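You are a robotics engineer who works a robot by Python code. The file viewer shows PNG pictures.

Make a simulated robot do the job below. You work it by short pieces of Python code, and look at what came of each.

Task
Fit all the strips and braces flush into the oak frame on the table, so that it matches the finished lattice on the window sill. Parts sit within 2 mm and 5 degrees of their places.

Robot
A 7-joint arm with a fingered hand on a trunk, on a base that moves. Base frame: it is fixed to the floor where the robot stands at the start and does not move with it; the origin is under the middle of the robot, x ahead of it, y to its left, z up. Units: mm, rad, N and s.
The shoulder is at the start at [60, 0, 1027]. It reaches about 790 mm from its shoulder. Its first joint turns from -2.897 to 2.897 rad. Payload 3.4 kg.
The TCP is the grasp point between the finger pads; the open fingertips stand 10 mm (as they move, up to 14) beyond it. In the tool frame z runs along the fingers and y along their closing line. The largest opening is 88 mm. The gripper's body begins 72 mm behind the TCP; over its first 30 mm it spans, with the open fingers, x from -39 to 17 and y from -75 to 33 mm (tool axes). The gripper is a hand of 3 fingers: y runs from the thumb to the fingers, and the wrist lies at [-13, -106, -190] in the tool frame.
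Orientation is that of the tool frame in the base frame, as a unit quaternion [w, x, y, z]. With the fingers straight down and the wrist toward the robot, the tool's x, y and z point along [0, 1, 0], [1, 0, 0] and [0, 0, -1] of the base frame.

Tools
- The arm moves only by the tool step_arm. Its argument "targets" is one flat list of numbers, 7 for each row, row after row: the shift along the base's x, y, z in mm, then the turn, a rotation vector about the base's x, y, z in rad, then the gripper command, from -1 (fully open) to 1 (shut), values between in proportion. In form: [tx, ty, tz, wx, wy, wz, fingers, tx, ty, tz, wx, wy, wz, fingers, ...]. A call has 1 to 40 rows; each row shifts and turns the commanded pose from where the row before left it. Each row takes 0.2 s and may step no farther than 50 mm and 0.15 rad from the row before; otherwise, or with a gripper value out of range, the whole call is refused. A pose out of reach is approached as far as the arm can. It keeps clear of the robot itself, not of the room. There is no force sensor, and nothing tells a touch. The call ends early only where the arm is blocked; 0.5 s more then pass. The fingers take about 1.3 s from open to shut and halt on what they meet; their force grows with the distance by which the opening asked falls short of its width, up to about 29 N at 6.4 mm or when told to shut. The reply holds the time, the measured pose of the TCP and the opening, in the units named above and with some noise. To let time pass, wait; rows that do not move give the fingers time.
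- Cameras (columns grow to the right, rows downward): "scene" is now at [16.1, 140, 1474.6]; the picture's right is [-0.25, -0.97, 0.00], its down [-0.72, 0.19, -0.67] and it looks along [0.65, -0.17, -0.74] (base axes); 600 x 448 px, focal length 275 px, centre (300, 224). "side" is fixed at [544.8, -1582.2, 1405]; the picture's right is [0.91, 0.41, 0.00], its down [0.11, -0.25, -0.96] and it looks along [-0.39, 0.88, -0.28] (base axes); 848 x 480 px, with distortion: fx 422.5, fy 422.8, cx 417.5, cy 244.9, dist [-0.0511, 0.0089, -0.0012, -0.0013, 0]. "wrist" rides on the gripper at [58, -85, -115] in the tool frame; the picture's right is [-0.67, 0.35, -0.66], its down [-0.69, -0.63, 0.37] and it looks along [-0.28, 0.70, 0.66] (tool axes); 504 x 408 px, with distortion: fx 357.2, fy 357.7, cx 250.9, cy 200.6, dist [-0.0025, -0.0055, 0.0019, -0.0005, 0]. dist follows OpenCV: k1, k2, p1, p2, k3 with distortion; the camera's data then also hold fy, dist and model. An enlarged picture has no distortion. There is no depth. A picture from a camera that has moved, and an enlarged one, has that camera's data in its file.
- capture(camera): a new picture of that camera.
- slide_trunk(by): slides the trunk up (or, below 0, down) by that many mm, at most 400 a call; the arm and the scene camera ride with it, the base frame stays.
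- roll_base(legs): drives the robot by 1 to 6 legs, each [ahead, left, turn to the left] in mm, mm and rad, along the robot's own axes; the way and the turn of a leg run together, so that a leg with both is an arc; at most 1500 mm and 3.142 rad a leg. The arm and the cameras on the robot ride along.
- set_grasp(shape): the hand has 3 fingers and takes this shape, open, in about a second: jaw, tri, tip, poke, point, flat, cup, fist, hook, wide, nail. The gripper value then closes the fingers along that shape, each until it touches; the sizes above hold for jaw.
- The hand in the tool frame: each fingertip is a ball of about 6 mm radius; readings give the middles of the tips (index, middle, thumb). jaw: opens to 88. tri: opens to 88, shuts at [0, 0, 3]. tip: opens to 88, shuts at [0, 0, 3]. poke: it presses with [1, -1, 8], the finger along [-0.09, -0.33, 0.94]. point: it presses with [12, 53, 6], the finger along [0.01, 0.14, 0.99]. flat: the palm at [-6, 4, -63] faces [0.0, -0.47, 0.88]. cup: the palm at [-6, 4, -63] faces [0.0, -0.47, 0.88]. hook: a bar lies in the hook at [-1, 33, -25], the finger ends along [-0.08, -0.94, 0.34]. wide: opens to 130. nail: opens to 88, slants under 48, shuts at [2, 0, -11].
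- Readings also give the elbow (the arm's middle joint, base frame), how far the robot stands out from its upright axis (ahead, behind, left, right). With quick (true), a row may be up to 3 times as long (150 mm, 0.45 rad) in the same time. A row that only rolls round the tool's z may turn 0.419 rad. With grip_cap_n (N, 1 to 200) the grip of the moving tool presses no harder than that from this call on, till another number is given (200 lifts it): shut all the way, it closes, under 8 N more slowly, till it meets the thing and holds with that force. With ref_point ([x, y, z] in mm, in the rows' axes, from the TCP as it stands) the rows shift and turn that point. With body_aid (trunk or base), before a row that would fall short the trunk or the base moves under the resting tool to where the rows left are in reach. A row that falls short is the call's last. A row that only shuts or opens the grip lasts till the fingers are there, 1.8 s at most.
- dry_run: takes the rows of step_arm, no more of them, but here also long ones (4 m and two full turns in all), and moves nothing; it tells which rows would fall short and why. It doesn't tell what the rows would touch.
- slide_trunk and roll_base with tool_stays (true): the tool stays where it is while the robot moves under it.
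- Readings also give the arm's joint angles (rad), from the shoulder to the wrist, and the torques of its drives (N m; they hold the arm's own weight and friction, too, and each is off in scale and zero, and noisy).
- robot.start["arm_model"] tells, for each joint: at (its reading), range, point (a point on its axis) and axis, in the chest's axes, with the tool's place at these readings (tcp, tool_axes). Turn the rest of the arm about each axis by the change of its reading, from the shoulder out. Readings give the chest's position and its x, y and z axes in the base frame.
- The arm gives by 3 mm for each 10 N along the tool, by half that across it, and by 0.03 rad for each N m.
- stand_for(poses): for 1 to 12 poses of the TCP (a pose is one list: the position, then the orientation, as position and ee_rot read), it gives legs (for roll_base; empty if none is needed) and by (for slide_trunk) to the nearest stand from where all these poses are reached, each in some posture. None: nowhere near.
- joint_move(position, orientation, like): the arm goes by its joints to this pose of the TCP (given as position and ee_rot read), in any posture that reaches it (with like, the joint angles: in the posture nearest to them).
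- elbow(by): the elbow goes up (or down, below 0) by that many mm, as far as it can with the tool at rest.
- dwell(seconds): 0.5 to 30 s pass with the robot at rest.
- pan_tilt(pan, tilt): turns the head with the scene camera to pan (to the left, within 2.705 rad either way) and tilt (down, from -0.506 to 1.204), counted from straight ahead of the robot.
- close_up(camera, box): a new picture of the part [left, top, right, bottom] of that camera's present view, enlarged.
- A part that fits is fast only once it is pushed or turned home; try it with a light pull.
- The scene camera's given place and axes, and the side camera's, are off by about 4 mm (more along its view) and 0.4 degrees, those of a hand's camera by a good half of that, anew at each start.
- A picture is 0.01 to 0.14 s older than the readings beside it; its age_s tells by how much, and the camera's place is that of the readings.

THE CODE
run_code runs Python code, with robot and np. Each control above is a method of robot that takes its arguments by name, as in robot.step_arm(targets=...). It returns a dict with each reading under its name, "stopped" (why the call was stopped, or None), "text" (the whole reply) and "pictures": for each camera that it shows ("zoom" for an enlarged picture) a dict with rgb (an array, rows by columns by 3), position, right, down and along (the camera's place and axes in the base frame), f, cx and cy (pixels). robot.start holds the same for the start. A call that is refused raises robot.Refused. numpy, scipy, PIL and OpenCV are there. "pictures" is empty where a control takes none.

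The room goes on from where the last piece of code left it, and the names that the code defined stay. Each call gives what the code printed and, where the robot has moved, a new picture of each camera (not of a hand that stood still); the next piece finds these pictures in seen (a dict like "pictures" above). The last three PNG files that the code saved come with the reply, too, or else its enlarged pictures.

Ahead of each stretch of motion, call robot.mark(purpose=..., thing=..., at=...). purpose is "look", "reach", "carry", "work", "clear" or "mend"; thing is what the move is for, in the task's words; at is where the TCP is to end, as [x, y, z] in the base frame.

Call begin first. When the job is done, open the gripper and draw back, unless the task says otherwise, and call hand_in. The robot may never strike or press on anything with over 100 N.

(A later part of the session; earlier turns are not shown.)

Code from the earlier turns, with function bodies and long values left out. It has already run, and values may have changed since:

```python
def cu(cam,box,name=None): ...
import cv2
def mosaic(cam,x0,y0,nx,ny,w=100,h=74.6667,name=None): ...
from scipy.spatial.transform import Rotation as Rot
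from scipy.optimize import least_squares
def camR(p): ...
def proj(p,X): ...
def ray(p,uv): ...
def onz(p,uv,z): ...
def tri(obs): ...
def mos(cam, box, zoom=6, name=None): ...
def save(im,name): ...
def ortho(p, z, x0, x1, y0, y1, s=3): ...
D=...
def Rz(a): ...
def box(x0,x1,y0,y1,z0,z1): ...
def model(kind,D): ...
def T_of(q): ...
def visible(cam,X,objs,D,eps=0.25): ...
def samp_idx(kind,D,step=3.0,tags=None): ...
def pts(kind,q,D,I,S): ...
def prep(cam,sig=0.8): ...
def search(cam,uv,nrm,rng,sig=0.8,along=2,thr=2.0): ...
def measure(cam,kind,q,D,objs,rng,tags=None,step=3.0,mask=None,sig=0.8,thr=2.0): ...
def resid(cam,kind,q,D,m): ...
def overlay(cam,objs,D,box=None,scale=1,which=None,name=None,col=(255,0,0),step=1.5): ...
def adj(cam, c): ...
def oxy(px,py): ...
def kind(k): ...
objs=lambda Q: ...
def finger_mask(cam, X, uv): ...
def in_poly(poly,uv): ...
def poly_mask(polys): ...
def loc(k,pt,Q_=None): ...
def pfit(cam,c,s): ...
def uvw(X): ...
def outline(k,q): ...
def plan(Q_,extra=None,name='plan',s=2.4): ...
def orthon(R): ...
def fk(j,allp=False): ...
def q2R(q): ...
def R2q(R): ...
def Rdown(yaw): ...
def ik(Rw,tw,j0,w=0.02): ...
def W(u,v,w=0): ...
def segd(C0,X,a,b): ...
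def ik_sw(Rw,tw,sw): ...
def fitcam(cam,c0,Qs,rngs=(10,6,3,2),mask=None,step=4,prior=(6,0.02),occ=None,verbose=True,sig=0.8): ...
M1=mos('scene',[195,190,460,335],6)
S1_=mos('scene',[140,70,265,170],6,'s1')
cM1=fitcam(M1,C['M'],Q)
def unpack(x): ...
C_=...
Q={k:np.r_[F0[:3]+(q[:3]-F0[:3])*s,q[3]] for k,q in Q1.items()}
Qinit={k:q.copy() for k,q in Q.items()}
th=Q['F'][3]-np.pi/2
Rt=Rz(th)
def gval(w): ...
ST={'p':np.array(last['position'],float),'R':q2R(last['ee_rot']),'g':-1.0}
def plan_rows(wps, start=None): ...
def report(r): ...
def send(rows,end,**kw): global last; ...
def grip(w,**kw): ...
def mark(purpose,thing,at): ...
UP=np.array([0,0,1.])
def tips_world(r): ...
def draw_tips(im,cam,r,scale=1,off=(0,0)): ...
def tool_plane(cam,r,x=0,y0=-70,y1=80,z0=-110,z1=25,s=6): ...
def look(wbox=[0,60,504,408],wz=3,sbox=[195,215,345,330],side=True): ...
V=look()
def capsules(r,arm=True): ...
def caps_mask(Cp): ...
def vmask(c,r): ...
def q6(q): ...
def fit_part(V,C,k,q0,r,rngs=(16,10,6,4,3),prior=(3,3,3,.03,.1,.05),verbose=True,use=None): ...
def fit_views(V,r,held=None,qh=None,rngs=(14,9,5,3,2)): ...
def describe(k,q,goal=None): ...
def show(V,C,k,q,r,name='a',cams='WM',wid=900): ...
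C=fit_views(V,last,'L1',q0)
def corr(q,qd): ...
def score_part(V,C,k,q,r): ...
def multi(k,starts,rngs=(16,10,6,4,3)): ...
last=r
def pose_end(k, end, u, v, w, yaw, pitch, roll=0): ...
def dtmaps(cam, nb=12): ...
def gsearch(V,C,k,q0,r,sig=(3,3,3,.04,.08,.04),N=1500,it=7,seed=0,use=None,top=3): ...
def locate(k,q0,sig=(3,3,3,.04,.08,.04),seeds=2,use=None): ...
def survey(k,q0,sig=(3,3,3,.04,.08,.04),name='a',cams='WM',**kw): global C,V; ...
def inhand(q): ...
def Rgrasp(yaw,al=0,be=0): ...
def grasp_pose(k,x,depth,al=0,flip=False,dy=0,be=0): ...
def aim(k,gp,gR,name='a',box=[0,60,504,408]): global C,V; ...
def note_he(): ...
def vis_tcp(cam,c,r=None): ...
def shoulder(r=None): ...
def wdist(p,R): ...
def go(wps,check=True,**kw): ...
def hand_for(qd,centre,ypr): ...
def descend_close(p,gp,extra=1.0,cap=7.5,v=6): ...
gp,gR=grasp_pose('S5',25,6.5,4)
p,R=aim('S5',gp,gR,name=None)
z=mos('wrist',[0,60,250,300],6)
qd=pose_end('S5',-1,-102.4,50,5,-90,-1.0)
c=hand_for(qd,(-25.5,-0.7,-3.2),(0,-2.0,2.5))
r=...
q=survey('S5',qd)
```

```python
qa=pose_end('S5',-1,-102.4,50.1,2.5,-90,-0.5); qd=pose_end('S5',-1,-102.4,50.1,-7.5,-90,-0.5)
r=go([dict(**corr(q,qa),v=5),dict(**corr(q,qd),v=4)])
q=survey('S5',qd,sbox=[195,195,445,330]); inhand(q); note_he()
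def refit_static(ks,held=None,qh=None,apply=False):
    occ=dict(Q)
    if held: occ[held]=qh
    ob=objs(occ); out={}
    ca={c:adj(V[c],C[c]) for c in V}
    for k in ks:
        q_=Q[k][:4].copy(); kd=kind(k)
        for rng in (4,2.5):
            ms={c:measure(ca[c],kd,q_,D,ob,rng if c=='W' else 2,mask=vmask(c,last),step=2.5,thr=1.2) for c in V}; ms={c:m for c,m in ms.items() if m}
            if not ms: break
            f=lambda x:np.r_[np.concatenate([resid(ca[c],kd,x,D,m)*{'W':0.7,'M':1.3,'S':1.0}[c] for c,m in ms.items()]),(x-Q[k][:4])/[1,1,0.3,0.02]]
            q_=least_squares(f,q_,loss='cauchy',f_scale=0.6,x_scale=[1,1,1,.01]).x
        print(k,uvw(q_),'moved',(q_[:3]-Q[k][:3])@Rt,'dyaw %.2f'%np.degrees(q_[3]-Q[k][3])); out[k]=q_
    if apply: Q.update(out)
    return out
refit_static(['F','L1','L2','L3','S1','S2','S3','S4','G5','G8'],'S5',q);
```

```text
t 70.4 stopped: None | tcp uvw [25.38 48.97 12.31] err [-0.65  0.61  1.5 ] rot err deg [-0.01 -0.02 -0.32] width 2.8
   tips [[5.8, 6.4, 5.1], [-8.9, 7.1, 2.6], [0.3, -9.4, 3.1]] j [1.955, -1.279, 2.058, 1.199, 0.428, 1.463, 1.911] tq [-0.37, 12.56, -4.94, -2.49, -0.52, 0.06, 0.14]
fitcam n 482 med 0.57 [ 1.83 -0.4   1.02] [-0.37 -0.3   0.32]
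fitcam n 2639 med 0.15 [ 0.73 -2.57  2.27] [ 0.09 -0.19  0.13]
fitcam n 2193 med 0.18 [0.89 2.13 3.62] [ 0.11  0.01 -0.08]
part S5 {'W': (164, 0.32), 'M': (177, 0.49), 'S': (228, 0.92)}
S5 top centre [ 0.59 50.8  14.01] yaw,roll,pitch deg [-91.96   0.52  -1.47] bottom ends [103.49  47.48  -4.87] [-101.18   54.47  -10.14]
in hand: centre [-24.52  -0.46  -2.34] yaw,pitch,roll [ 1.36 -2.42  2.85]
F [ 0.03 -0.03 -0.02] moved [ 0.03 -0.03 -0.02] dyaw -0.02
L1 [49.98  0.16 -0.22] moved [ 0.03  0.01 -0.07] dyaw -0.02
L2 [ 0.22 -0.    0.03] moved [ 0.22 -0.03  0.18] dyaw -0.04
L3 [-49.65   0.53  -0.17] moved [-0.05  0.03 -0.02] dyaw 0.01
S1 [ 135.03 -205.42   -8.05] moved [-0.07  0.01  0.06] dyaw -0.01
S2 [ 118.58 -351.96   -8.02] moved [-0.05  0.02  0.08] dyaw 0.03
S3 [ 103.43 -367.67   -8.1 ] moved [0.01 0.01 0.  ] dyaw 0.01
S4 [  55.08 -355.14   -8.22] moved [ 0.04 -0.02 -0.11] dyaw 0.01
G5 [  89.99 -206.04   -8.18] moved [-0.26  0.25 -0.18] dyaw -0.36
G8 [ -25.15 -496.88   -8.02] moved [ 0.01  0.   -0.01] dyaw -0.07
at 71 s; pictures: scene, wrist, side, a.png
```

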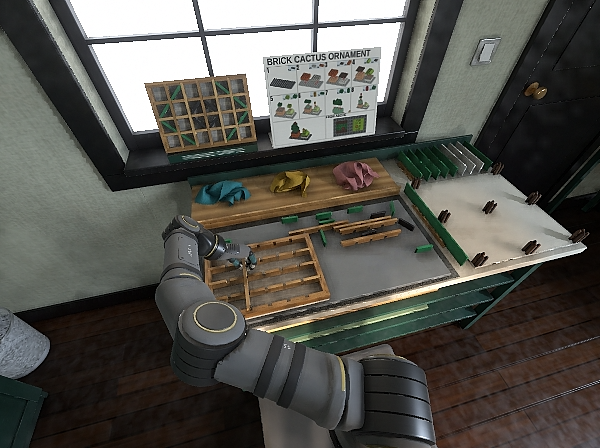

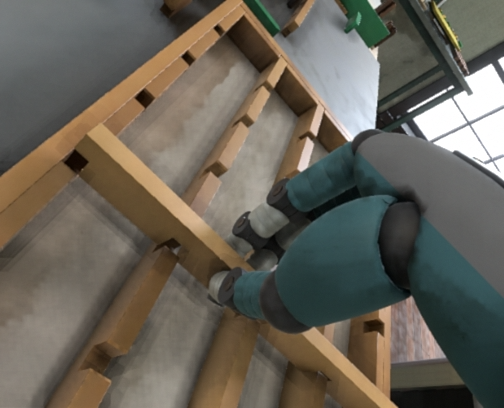

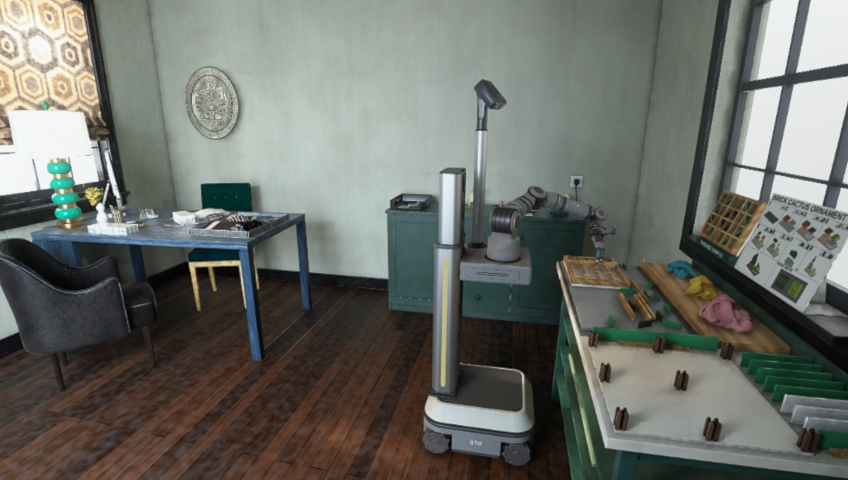

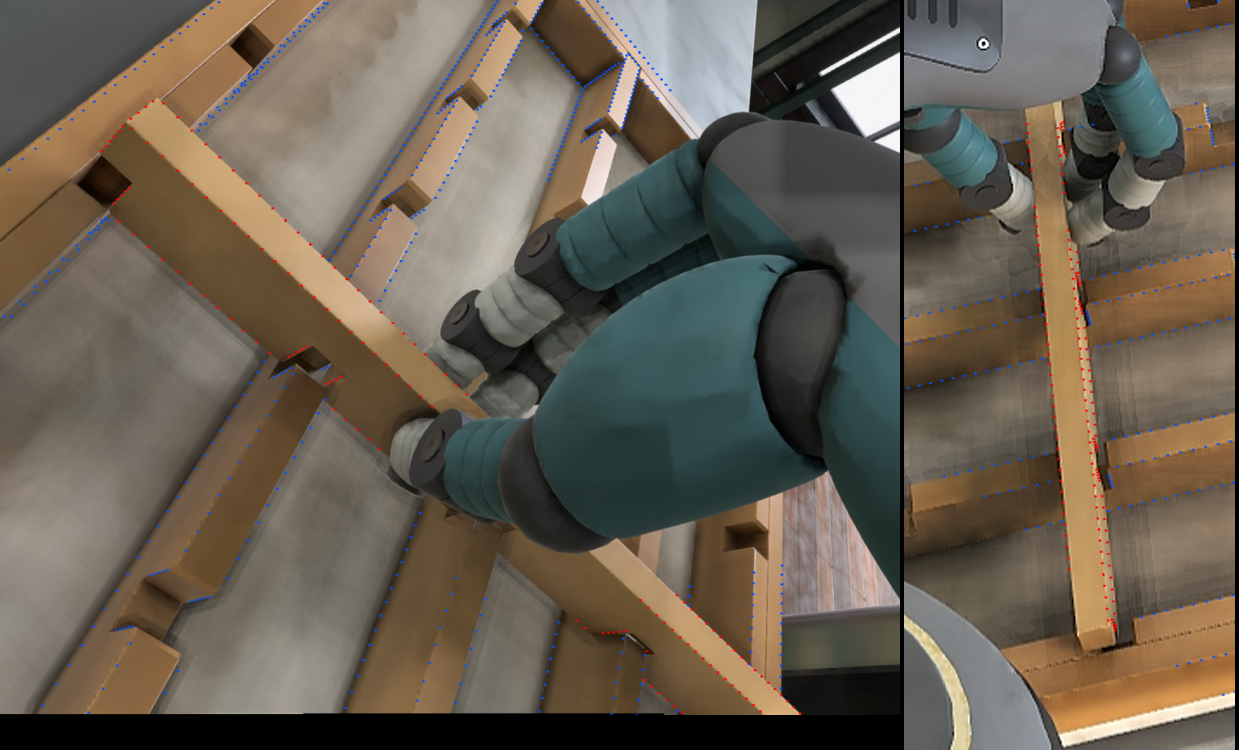

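```python
src=r'''
CC={'W':np.r_[-1.2,-0.4,0.2,np.radians([-0.2,-0.14,0.08])],'M':np.r_[0.8,-3.0,2.25,np.radians([0.06,-0.19,0.13])],'S':np.r_[0.85,2.05,3.85,np.radians([0.11,0.01,-0.08])]}
def gcam(cam,c0,Qs,occ,mask,sig=(1.0,1.0,1.0,.002,.002,.002),N=1200,it=6,seed=0):
    ca=adj(cam,c0); ob=objs(occ); Xs=[];Bs=[]; h,w=cam['rgb'].shape[:2]; rng=np.random.default_rng(seed)
    for k,q in Qs.items():
        I,S=samp_idx(kind(k),D,4); X,Tn=pts(kind(k),q,D,I,S); z=(X-ca['position'])@camR(ca)[2]; uv=proj(ca,X)
        v=(z>20)&(uv>8).all(1)&(uv<[w-8,h-8]).all(1)
        if not v.any(): continue
        X,Tn,uv,z=X[v],Tn[v],uv[v],z[v]; u2=proj(ca,X+Tn)-uv
        v=visible(ca,X,ob,D)&mask(ca,X,uv)&(np.linalg.norm(u2,axis=1)>0.25*ca['f']/z)
        Xs.append(X[v]);Bs.append(np.round((np.arctan2(u2[v,0],-u2[v,1])%np.pi)/np.pi*12).astype(int)%12)
    X=np.vstack(Xs);b=np.concatenate(Bs);dt=dtmaps(cam); Xc=(X-np.asarray(cam['position']))@camR(cam).T; sig=np.array(sig)
    def score(P,tol):
        Y=np.einsum('nji,nmj->nmi',Rot.from_rotvec(P[:,3:]).as_matrix(),Xc[None]-P[:,None,:3])
        u=cam['f']*Y[...,0]/Y[...,2]+cam['cx'];v=cam['f']*Y[...,1]/Y[...,2]+cam['cy']
        d=dt[b[None],np.round(v).astype(int).clip(0,h-1),np.round(u).astype(int).clip(0,w-1)]
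        return (1/(1+(d/tol)**2)).sum(1)-1.0*(((P-c0)/sig)**2).sum(1)
    P=c0+rng.normal(size=(N*2,6))*sig
    for tol in np.geomspace(4,1.2,it):
        E=P[np.argsort(-score(P,tol))[:30]]; cov=np.cov(E.T)+np.diag((sig*0.04)**2)
        P=np.vstack([E,E[rng.integers(0,len(E),N)]+rng.multivariate_normal(np.zeros(6),cov*0.4,N)])
    return P[score(P,1.2).argmax()]
def fit_views(V,r,held=None,qh=None):
    C={}; Qs={k:q for k,q in Q.items() if k!=held}; occ=dict(Qs)
    if held: occ[held]=qh
    for c in V:
        prep(V[c],1.0); prep(V[c],0.8); mk=vmask(c,r)
        c0=gcam(V[c],CC[c],Qs,occ,mk) if c=='W' else CC[c]
        C[c]=fitcam(V[c],c0,Qs,mask=mk,occ=occ,rngs=(4,3,2) if c=='W' else (3,2),prior=(1.0,0.002) if c=='W' else (0.3,0.0006),step=3 if c=='W' else 4,verbose=(c=='W'))
    return C
def locate(k,q0,sig=(3,3,3,.04,.08,.04),seeds=3,use=None):
    best=None
    for sd in range(seeds):
        qg=gsearch(V,C,k,q0,last,sig,seed=sd,use=use); q=fit_part(V,C,k,qg,last,rngs=(6,4,3),verbose=False,use=use); sc=score_part(V,C,k,q,last)
        if best is None or sc>best[0]: best=(sc,q)
    q=fit_part(V,C,k,best[1],last,rngs=(3,),use=use); describe(k,q); return q
'''
open('lib9.py','w').write(src); exec(src)
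C=fit_views(V,last,'S5',q); q=locate('S5',q); show(V,C,'S5',q,last); inhand(q)
```

```text
fitcam n 600 med 0.46 [1.2  0.36 2.61] [-0.16 -0.1   0.1 ]
part S5 {'W': (166, 0.55), 'M': (179, 0.4), 'S': (251, 0.38)}
S5 top centre [-0.15 50.79 14.38] yaw,roll,pitch deg [-91.91  -0.12  -1.06] bottom ends [102.6   47.32  -5.24] [-102.12   54.14   -9.03]
in hand: centre [-24.49  -1.58  -3.75] yaw,pitch,roll [ 1.22 -2.23  2.42]
at 71 s; pictures: a.png
```

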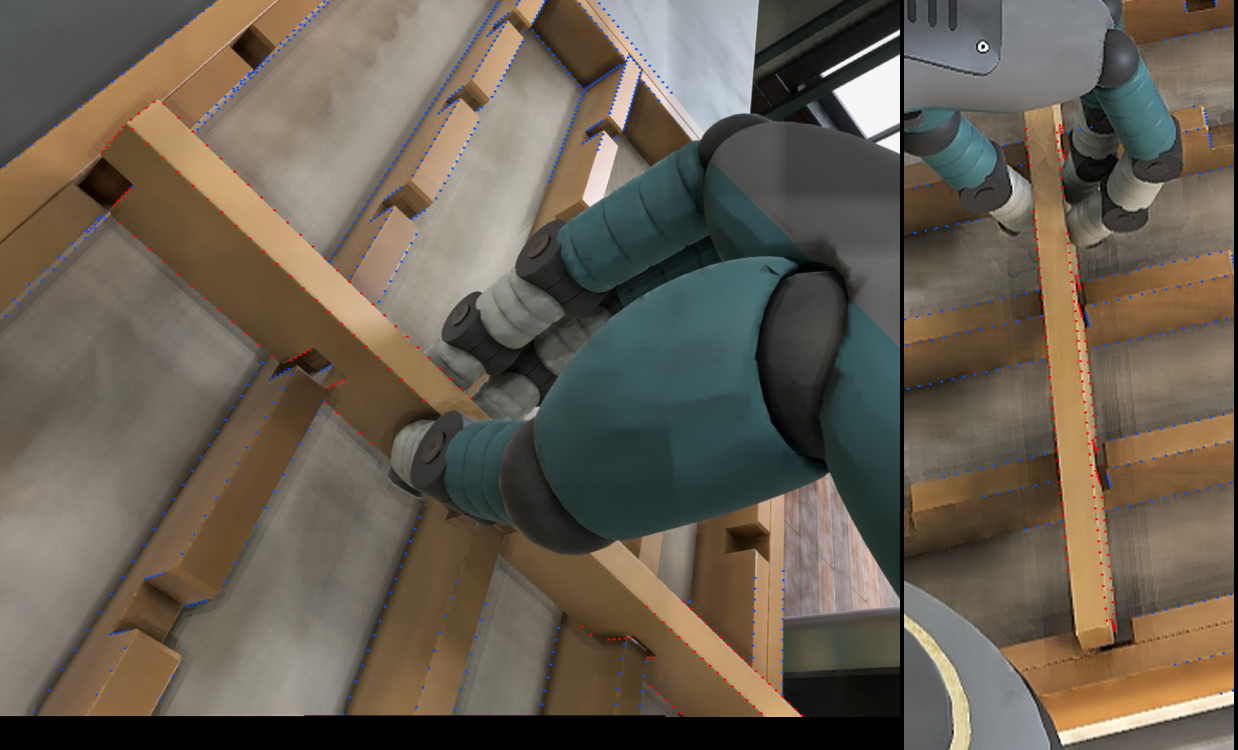

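```python
qa=pose_end('S5',-1,-102.3,50.2,-9,-90,-1.0); qd=pose_end('S5',-1,-102.3,50.2,-13.5,-90,-1.0)
r=go([dict(**corr(q,qa),v=4),dict(**corr(q,qd),v=2)])
q=survey('S5',qd,sig=(1,1.5,2,.02,.04,.02)); inhand(q); note_he()
```

```text
t 72.1 stopped: None | tcp uvw [27.17 47.7   7.41] err [ 1.18 -0.95  1.21] rot err deg [-0.13 -0.15 -0.5 ] width 2.2
   tips [[5.8, 6.4, 5.1], [-8.9, 7.1, 2.6], [-0.9, -8.5, 2.8]] j [1.943, -1.283, 2.059, 1.218, 0.426, 1.433, 1.894] tq [-0.33, 11.63, -4.79, -2.38, -0.42, 0.12, 0.13]
fitcam n 597 med 0.54 [0.44 0.78 2.48] [-0.11  0.05 -0.11]
part S5 {'W': (163, 0.55), 'M': (184, 0.25), 'S': (212, 0.35)}
S5 top centre [-0.37 50.29  9.95] yaw,roll,pitch deg [-90.04  -0.4   -1.28] bottom ends [102.51  50.07  -9.28] [-102.3    50.21  -13.85]
in hand: centre [-24.71  -1.83  -3.91] yaw,pitch,roll [ 1.32 -2.55  2.24]
at 72 s; pictures: scene, wrist, side, a.png
```

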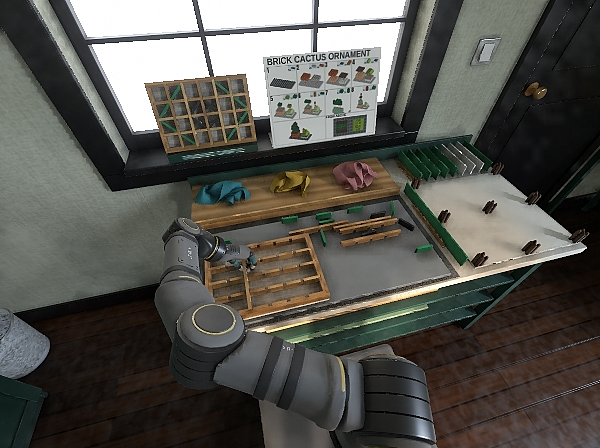

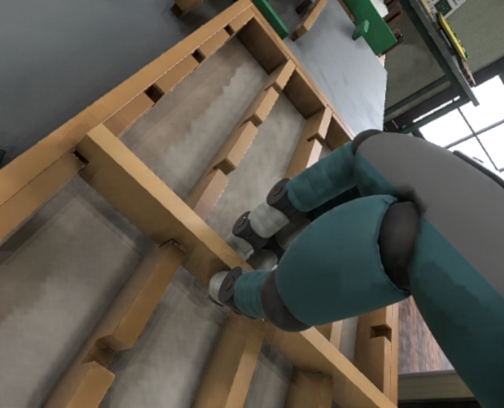

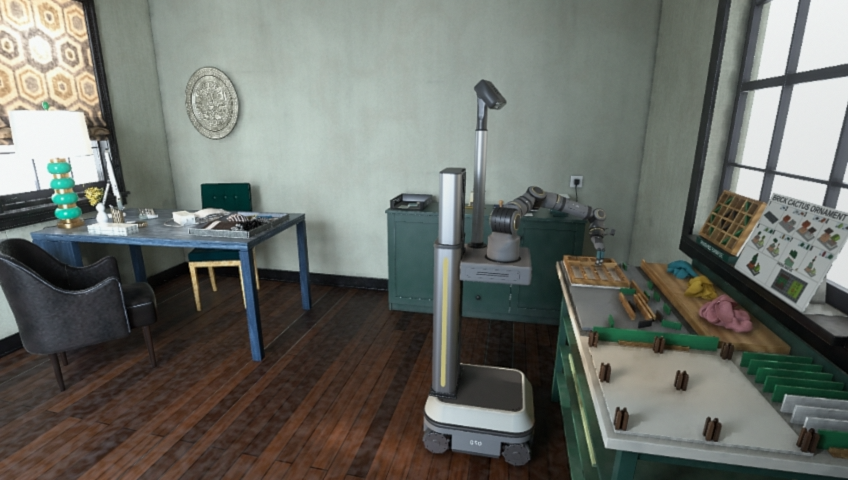

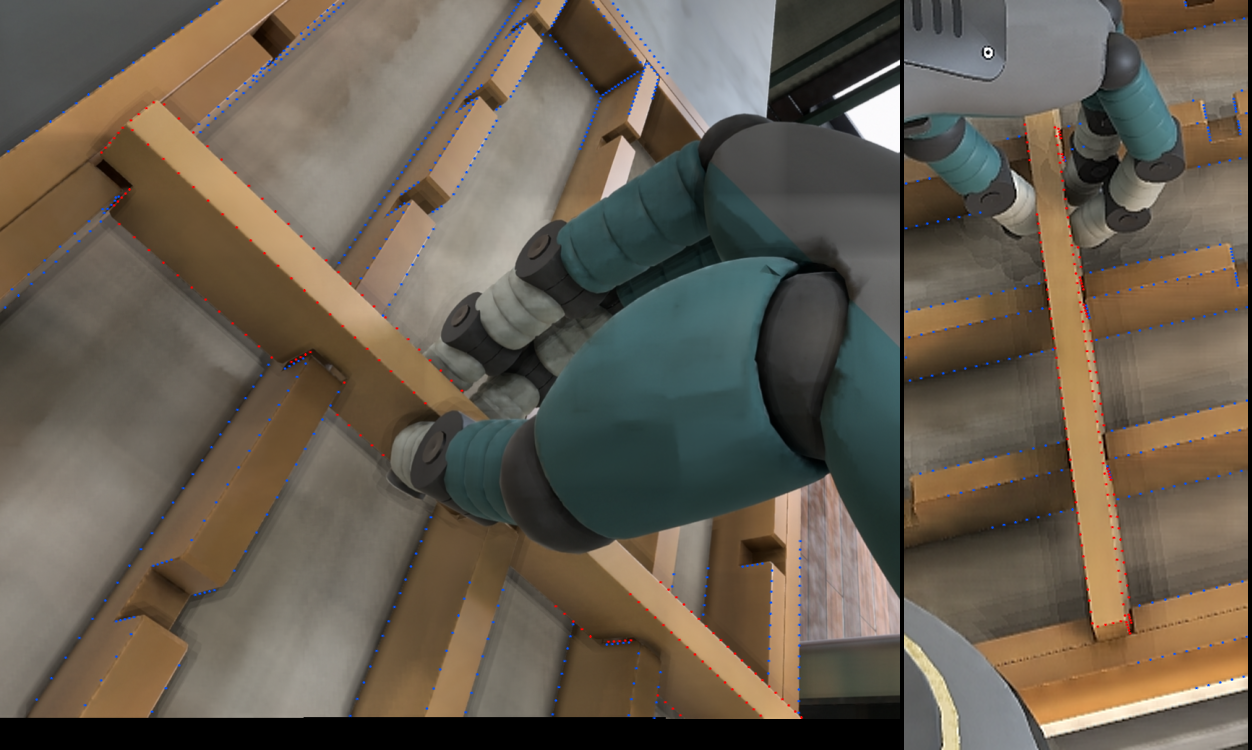

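```python
qd=pose_end('S5',-1,-102.45,50.15,-D['H']-1.2,-90,0)
mark('carry','short strip',corr(q,qd)['p'])
r=go([dict(**corr(q,qd),v=3)])
q=survey('S5',pose_end('S5',-1,-102.45,50.15,-D['H']+1,-90,0),sig=(1,1,3,.01,.04,.02),cams='M'); inhand(q); note_he()
```

```text
t 73.1 stopped: None | tcp uvw [27.9  48.78 -3.49] err [1.64 0.22 2.05] rot err deg [-0.05 -0.21 -0.12] width 1.8
   tips [[5.8, 6.4, 5.1], [-8.9, 7.1, 2.6], [-0.9, -8.5, 2.8]] j [1.97, -1.304, 2.079, 1.187, 0.44, 1.438, 1.881] tq [-0.14, 10.57, -3.6, -2.52, 0.07, -0.08, 0.05]
fitcam n 548 med 0.50 [1.36 2.06 2.01] [-0.11 -0.13  0.11]
part S5 {'W': (148, 0.46), 'M': (139, 0.14), 'S': (191, 0.4)}
S5 top centre [ 0.23 50.23 -0.18] yaw,roll,pitch deg [-90.1    0.5    0.07] bottom ends [102.64  50.23 -21.81] [-102.22   50.61  -21.58]
in hand: centre [-24.94  -1.15  -3.67] yaw,pitch,roll [ 1.02 -2.35  2.59]
at 73 s; pictures: scene, wrist, side, a.png
```

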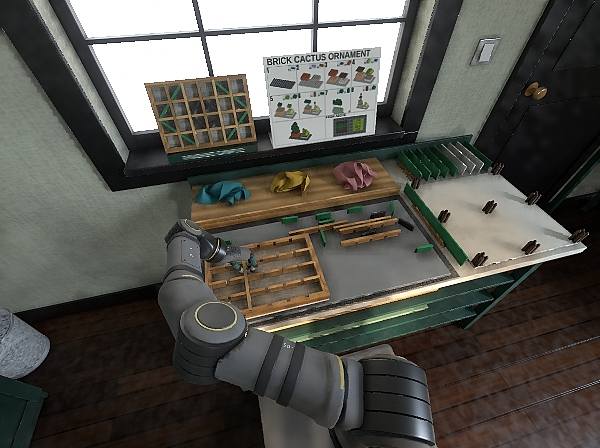

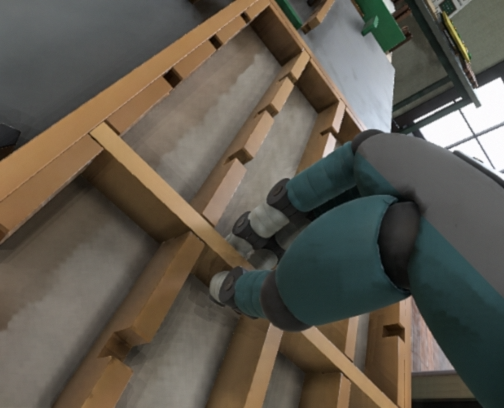

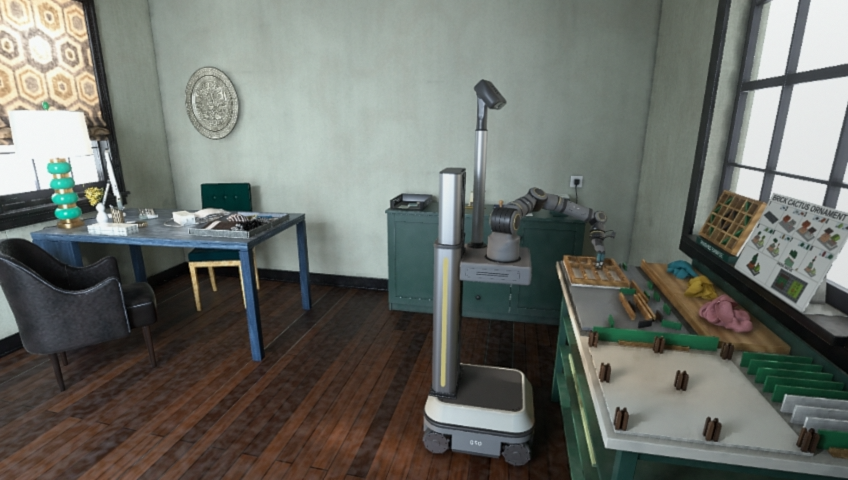

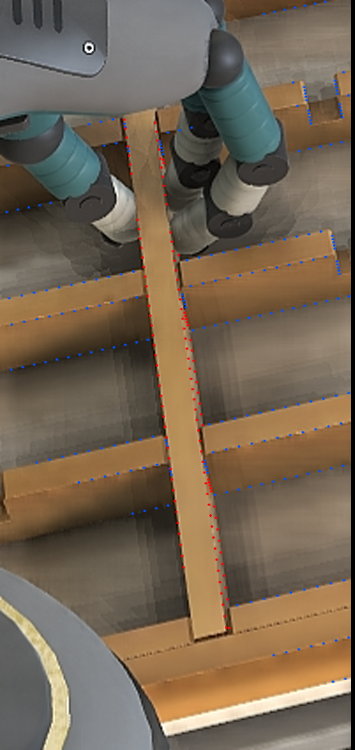

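```python
Q['S5']=np.r_[W(0.1,50.25,-0.15),Q['F'][3]-np.pi/2]
mark('clear','short strip',ST['p']+UP*40)
r=grip(13)
gp,gR=grasp_pose('S1',25,6.5,4)
mark('reach','short strip',gp)
r=go([dict(p=ST['p']+UP*45,v=22,r=25),dict(p=gp+UP*65,R=gR,v=45,r=42),dict(p=gp+UP*18+Rt@[0.6,0.8,0],v=20)])
p,R=aim('S1',gp,gR); note_he()
```

```text
t 74.5 stopped: None | tcp uvw [26.5  49.46 -7.09] err [ 0.24  0.91 -1.55] rot err deg [-0.03  0.02 -0.24] width 10.4
   tips [[5.0, 12.8, 4.0], [-8.9, 12.8, 3.1], [0.2, -13.5, 2.7]] j [1.972, -1.309, 2.08, 1.182, 0.442, 1.438, 1.883] tq [-0.88, 12.4, -4.96, -2.38, -0.44, 0.21, 0.09]
t 79.5 stopped: None | tcp uvw [ 135.47 -179.32    6.21] err [-0.11  0.31 -0.52] rot err deg [-0.08  0.09 -0.18] width 10.4
   tips [[5.0, 12.8, 4.0], [-8.9, 12.8, 3.1], [0.2, -13.5, 2.7]] j [2.737, -0.792, 2.463, 1.784, 1.794, 0.429, -1.58] tq [-0.72, 10.19, -2.86, -4.0, 0.28, 0.07, 0.07]
fitcam n 520 med 0.43 [-0.15  0.33  0.31] [-0.2  -0.08  0.01]
vision tcp - grasp (uvw) [ 1.11 -0.32 16.36] rot [-0.09  0.1  -0.2 ]
at 79 s; pictures: scene, wrist, side, a.png
```

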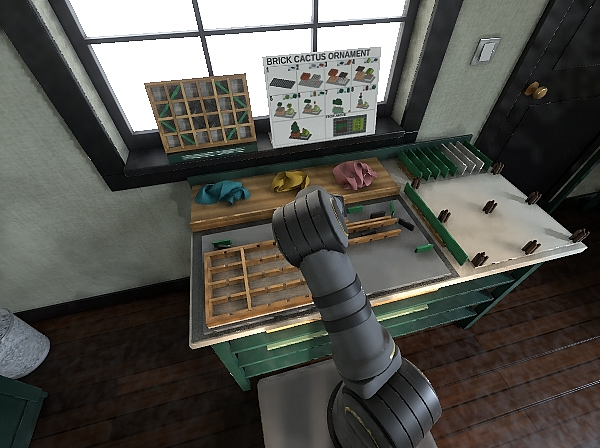

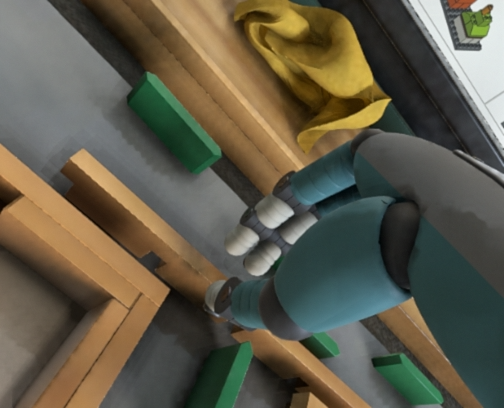

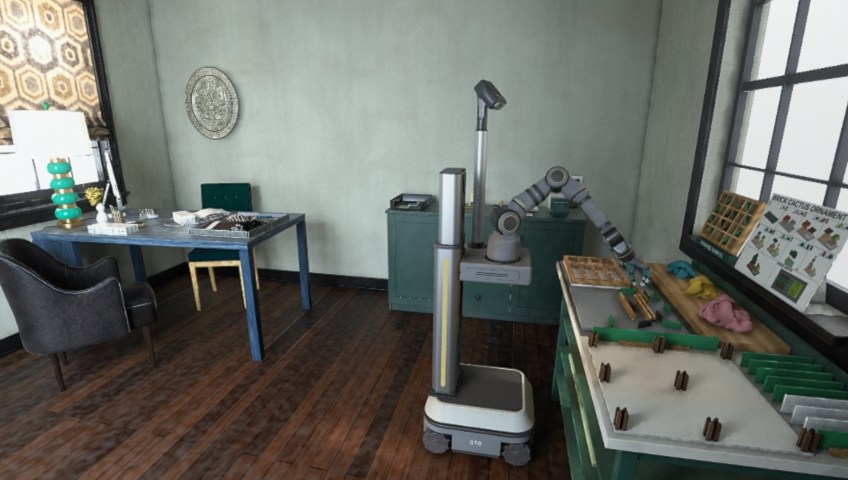

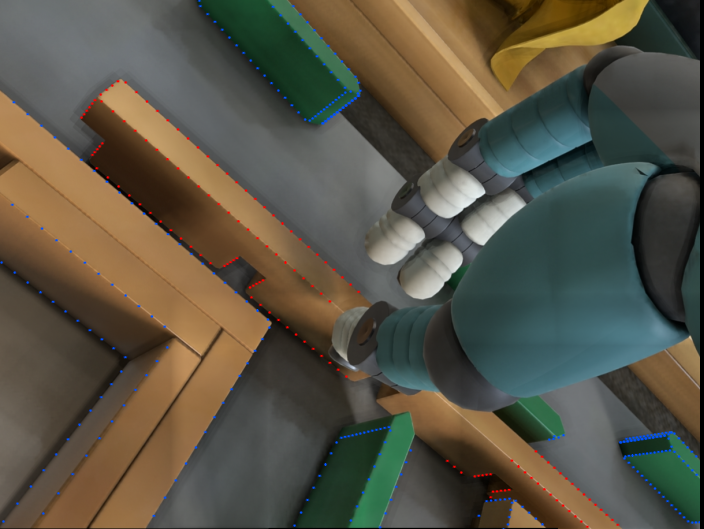

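```python
r=descend_close(p,gp,extra=0.5)
assert 1.0<r['width']<7
qd=pose_end('S1',-1,-102.4,100,4,-90,-1.0)
c=hand_for(qd,(-25,-1,-3.8),(1,-2.2,2.5))
mark('carry','short strip',c['p'])
r=go([dict(p=ST['p']+UP*62,v=14,r=24),dict(p=c['p']+UP*24,R=c['R'],v=40,r=20),dict(p=c['p'],v=12)])
q=survey('S1',qd); inhand(q); note_he()
```

```text
t 81.8 stopped: None | tcp uvw [ 135.32 -180.1   -11.09] err [ 0.85 -0.79 -0.95] rot err deg [-0.08  0.09 -0.18] width 3.4
   tips [[5.4, 7.3, 3.4], [-9.8, 8.3, 3.1], [0.5, -8.5, 1.6]] j [2.649, -0.899, 2.349, 1.784, 1.92, 0.515, -1.602] tq [-1.04, 11.21, -3.63, -3.75, 0.18, 0.06, 0.14]
t 86.9 stopped: None | tcp uvw [24.13 99.68 22.91] err [-0.41  1.32 -0.14] rot err deg [ 0.3  -0.16 -0.28] width 2.3
   tips [[3.5, 7.5, 3.5], [-9.1, 8.1, 3.0], [1.2, -7.9, 3.6]] j [1.969, -1.325, 2.047, 0.983, 0.456, 1.602, 1.969] tq [-1.06, 12.75, -4.1, -2.02, -0.31, 0.35, 0.03]
fitcam n 772 med 0.46 [1.92 1.3  1.52] [-0.13 -0.19  0.15]
part S1 {'W': (171, 0.52), 'M': (105, 0.31), 'S': (270, 0.43)}
S1 top centre [ -2.43 102.87  23.48] yaw,roll,pitch deg [-95.25   1.09  -4.8 ] bottom ends [101.04  93.77  10.62] [-102.25  112.46   -6.53]
in hand: centre [-24.09  -2.7   -1.25] yaw,pitch,roll [-4.25 -5.48  3.47]
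at 87 s; pictures: scene, wrist, side, a.png
```

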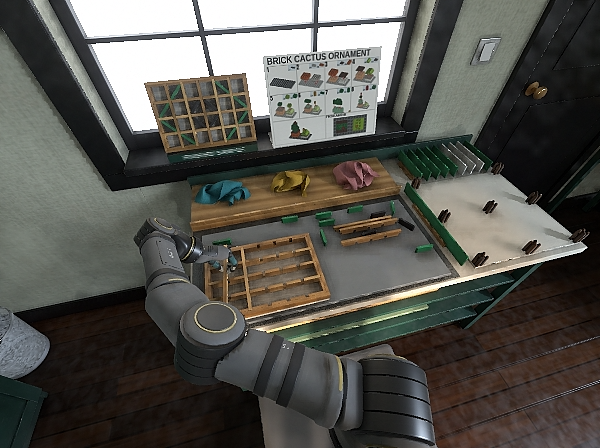

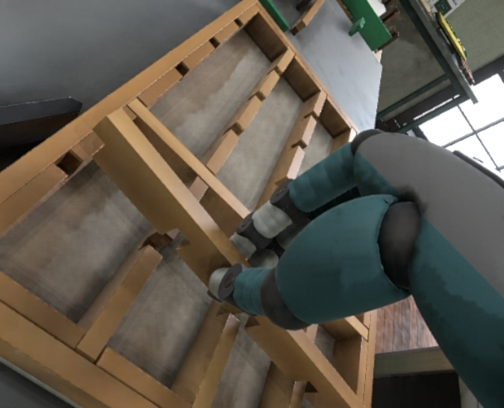

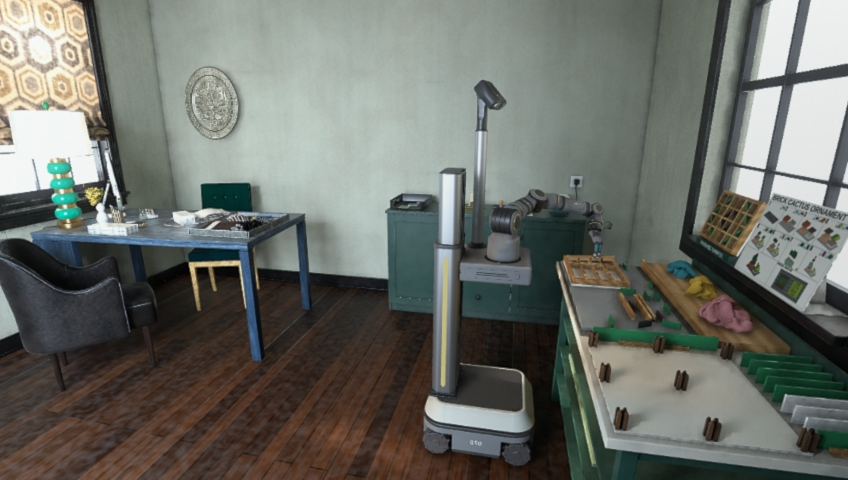

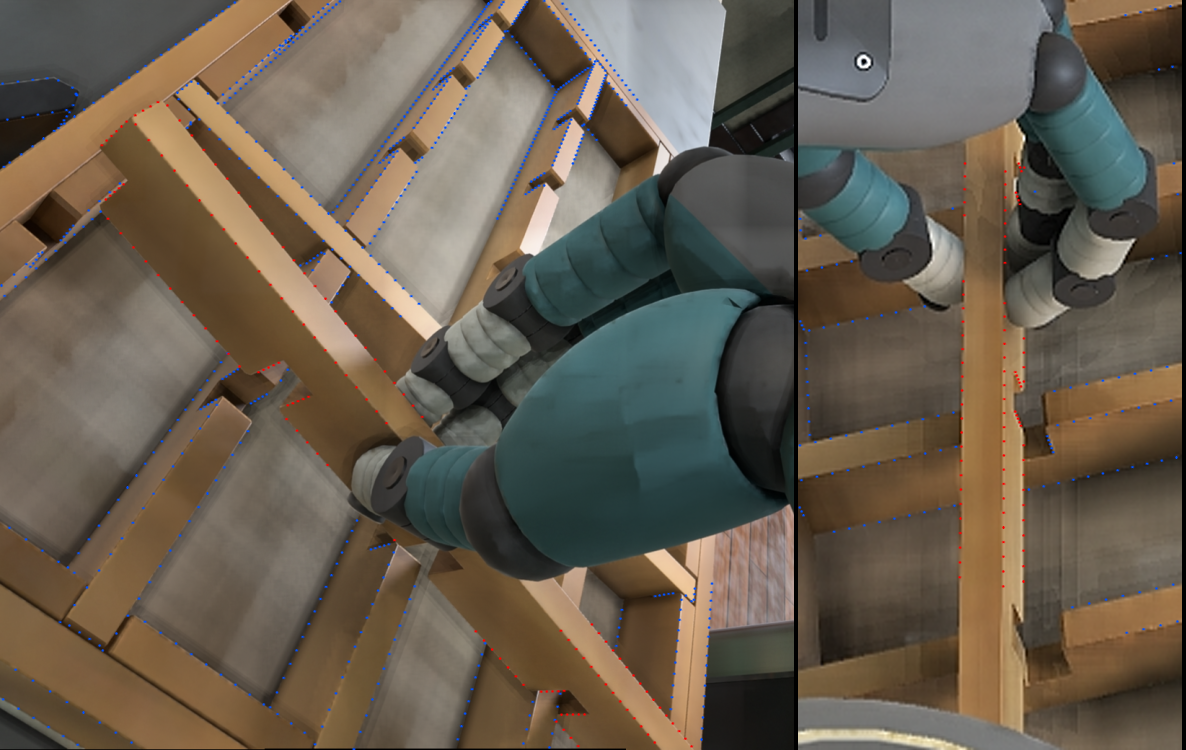

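```python
qd=pose_end('S1',-1,-102.3,100.2,-7,-90,-1.3)
r=go([dict(**corr(q,qd),v=8)])
q=survey('S1',qd); inhand(q); note_he()
```

```text
t 88.5 stopped: None | tcp uvw [27.39 98.63 16.31] err [0.58 0.51 1.53] rot err deg [ 0.27 -0.13 -0.23] width 2.8
   tips [[3.5, 7.5, 3.5], [-9.1, 8.1, 3.0], [0.1, -8.0, 2.8]] j [2.002, -1.353, 2.065, 0.929, 0.438, 1.607, 1.88] tq [-0.7, 13.62, -4.85, -2.57, -0.6, -0.29, 0.12]
fitcam n 824 med 0.46 [1.49 0.43 3.35] [-0.19 -0.18  0.1 ]
part S1 {'W': (168, 0.49), 'M': (108, 0.22), 'S': (257, 0.26)}
S1 top centre [ 0.19 99.86 17.84] yaw,roll,pitch deg [-90.75  -0.18  -0.38] bottom ends [102.76  98.44  -2.99] [-102.09  101.14   -4.36]
in hand: centre [-25.18  -3.05  -1.96] yaw,pitch,roll [-4.71 -4.51  3.39]
at 89 s; pictures: scene, wrist, side, a.png
```

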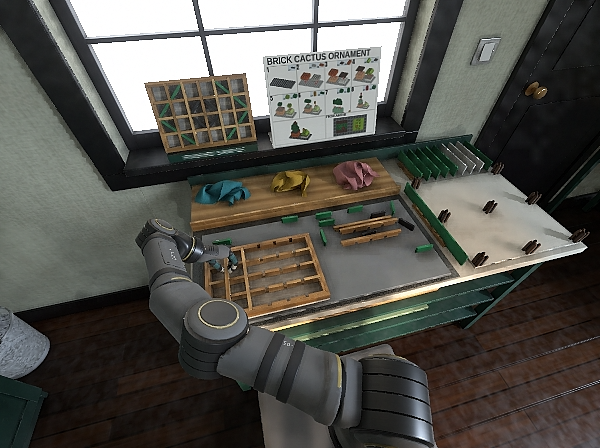

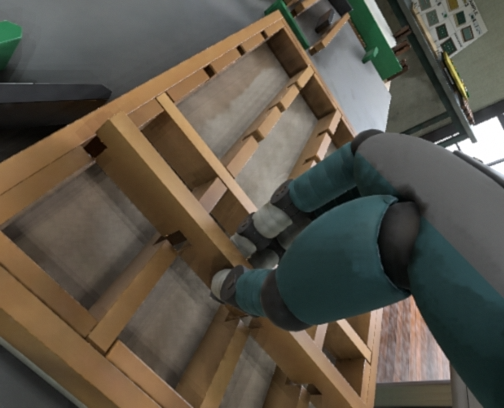

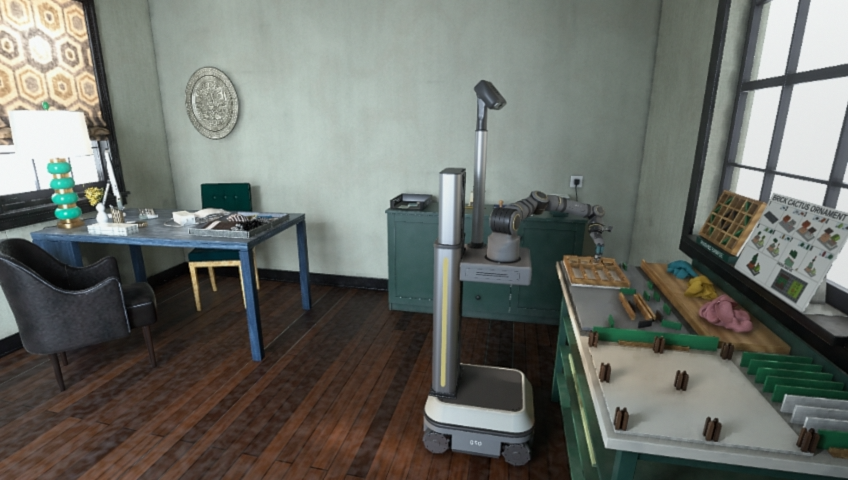

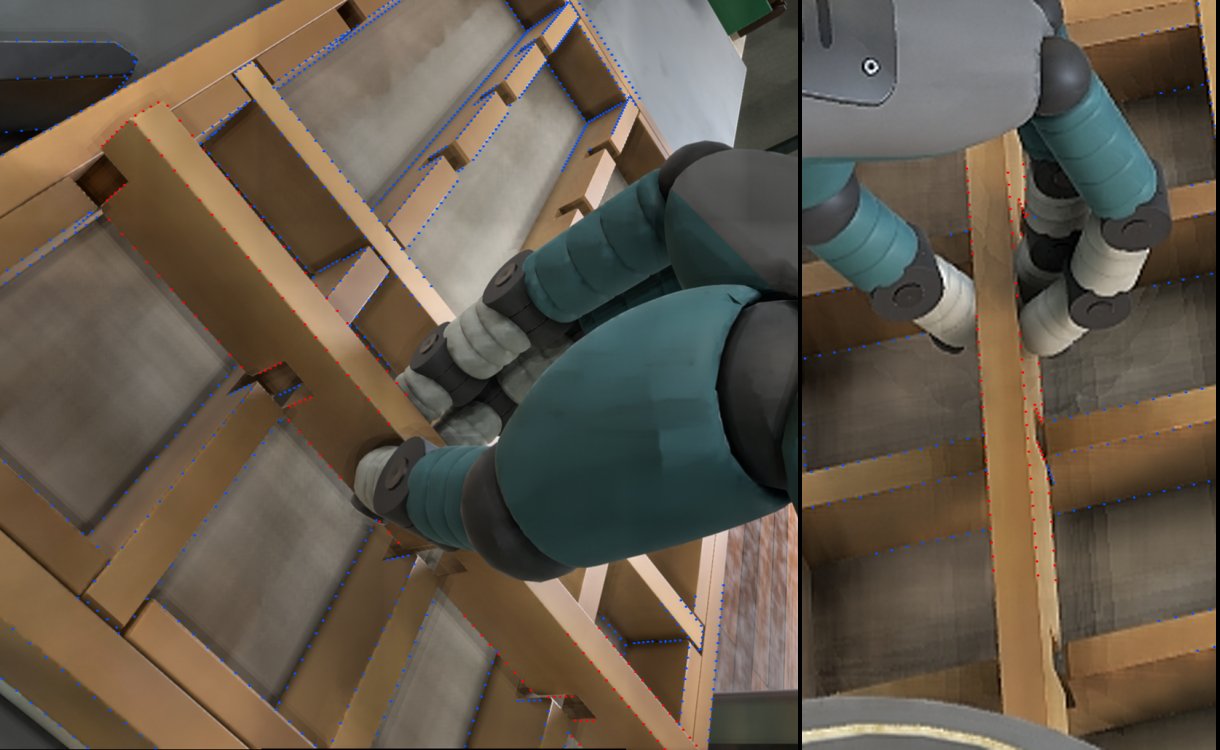

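```python
qa=pose_end('S1',-1,-102.4,100.2,-8,-90,-1.0); qd=pose_end('S1',-1,-102.4,100.2,-14,-90,-1.0)
r=go([dict(**corr(q,qa),v=4),dict(**corr(q,qd),v=2.5)])
q=survey('S1',qd,sig=(1,1.5,2,.02,.04,.02),cams='M'); inhand(q); note_he()
```

```text
t 89.7 stopped: None | tcp uvw [27.29 97.63  8.31] err [ 0.98 -1.2   1.79] rot err deg [ 0.31 -0.2  -0.4 ] width 2.8
   tips [[3.5, 7.5, 3.5], [-9.1, 8.1, 3.0], [0.1, -8.0, 2.8]] j [1.983, -1.354, 2.065, 0.967, 0.442, 1.566, 1.874] tq [0.11, 12.52, -4.51, -2.61, -0.54, -0.15, 0.17]
fitcam n 789 med 0.50 [0.75 0.49 2.22] [-0.19 -0.13  0.2 ]
part S1 {'W': (156, 0.6), 'M': (107, 0.15), 'S': (229, 0.35)}
S1 top centre [ 0.14 98.75 11.33] yaw,roll,pitch deg [-90.11   0.61  -0.35] bottom ends [102.71  98.78  -9.55] [-102.15   99.17  -10.82]
in hand: centre [-25.2   -3.19  -2.3 ] yaw,pitch,roll [-4.82 -3.83  3.87]
at 90 s; pictures: scene, wrist, side, a.png
```

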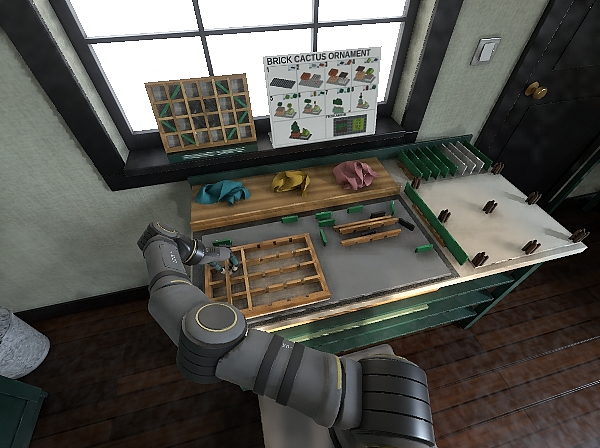

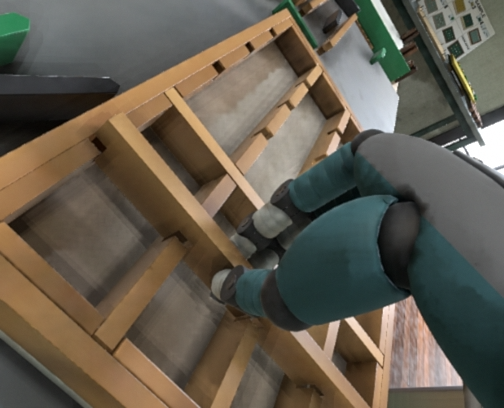

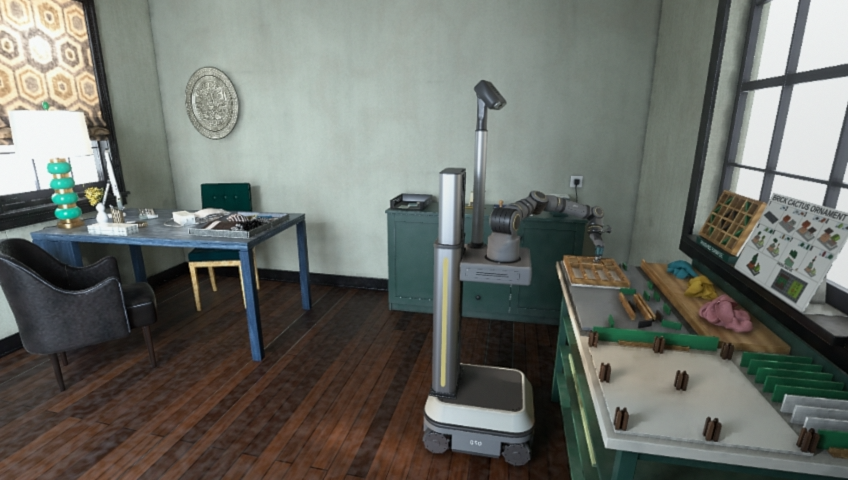

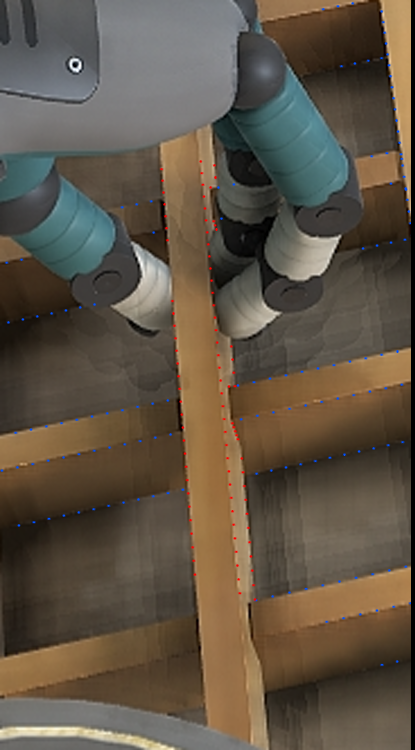

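```python
r=go([dict(p=ST['p']+Rt@[0,1.4,-0.3],v=2),dict(p=ST['p']+Rt@[0,1.4,-5],v=2)])
q=survey('S1',pose_end('S1',-1,-102.4,100.2,-15,-90,-0.5),sig=(1,1.5,2,.02,.04,.02),cams='M'); inhand(q); note_he()
if uvw(q)[2]<8.5:
    qd=pose_end('S1',-1,-102.45,100.2,-D['H']-0.8,-90,0); mark('carry','short strip',corr(q,qd)['p'])
    r=go([dict(**corr(q,qd),v=3)])
    q=survey('S1',pose_end('S1',-1,-102.45,100.15,-D['H']+1,-90,0),sig=(1,1,3,.01,.04,.02),cams='M')
```

```text
t 91.0 stopped: None | tcp uvw [27.85 99.96  3.21] err [ 1.54 -0.26  1.69] rot err deg [ 0.31 -0.31 -0.29] width 0.9
   tips [[5.4, 8.4, 4.1], [-9.1, 8.1, 3.0], [0.1, -8.0, 2.8]] j [1.986, -1.367, 2.068, 0.956, 0.447, 1.566, 1.883] tq [-0.36, 12.65, -4.27, -2.74, -0.39, 0.14, 0.12]
fitcam n 628 med 0.44 [1.03 1.13 2.15] [-0.11 -0.01  0.08]
part S1 {'W': (146, 0.3), 'M': (90, 0.32), 'S': (148, 0.95)}
S1 top centre [  0.92 100.58   5.22] yaw,roll,pitch deg [-90.13  -1.46   2.36] bottom ends [102.38  99.8  -20.49] [-102.31  100.27  -12.05]
in hand: centre [-24.23  -2.05  -1.64] yaw,pitch,roll [-4.67 -1.21  2.  ]
t 92.6 stopped: None | tcp uvw [26.97 99.63 -2.59] err [ 1.47 -0.34  0.86] rot err deg [ 0.13  0.04 -0.36] width 0.9
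   tips [[5.4, 8.4, 4.1], [-9.1, 8.1, 3.0], [0.1, -8.0, 2.8]] j [1.946, -1.353, 2.061, 1.033, 0.461, 1.494, 1.892] tq [-0.83, 12.38, -4.84, -2.2, -0.59, 0.01, 0.14]
fitcam n 710 med 0.48 [-0.34  1.54  2.34] [-0.22 -0.04 -0.11]
part S1 {'W': (141, 0.55), 'M': (110, 0.14), 'S': (147, 0.2)}
S1 top centre [  0.17 100.21   0.32] yaw,roll,pitch deg [-89.9   -0.06  -0.05] bottom ends [102.63 100.37 -21.11] [-102.24  100.    -21.28]
at 93 s; pictures: scene, wrist, side, a.png
```

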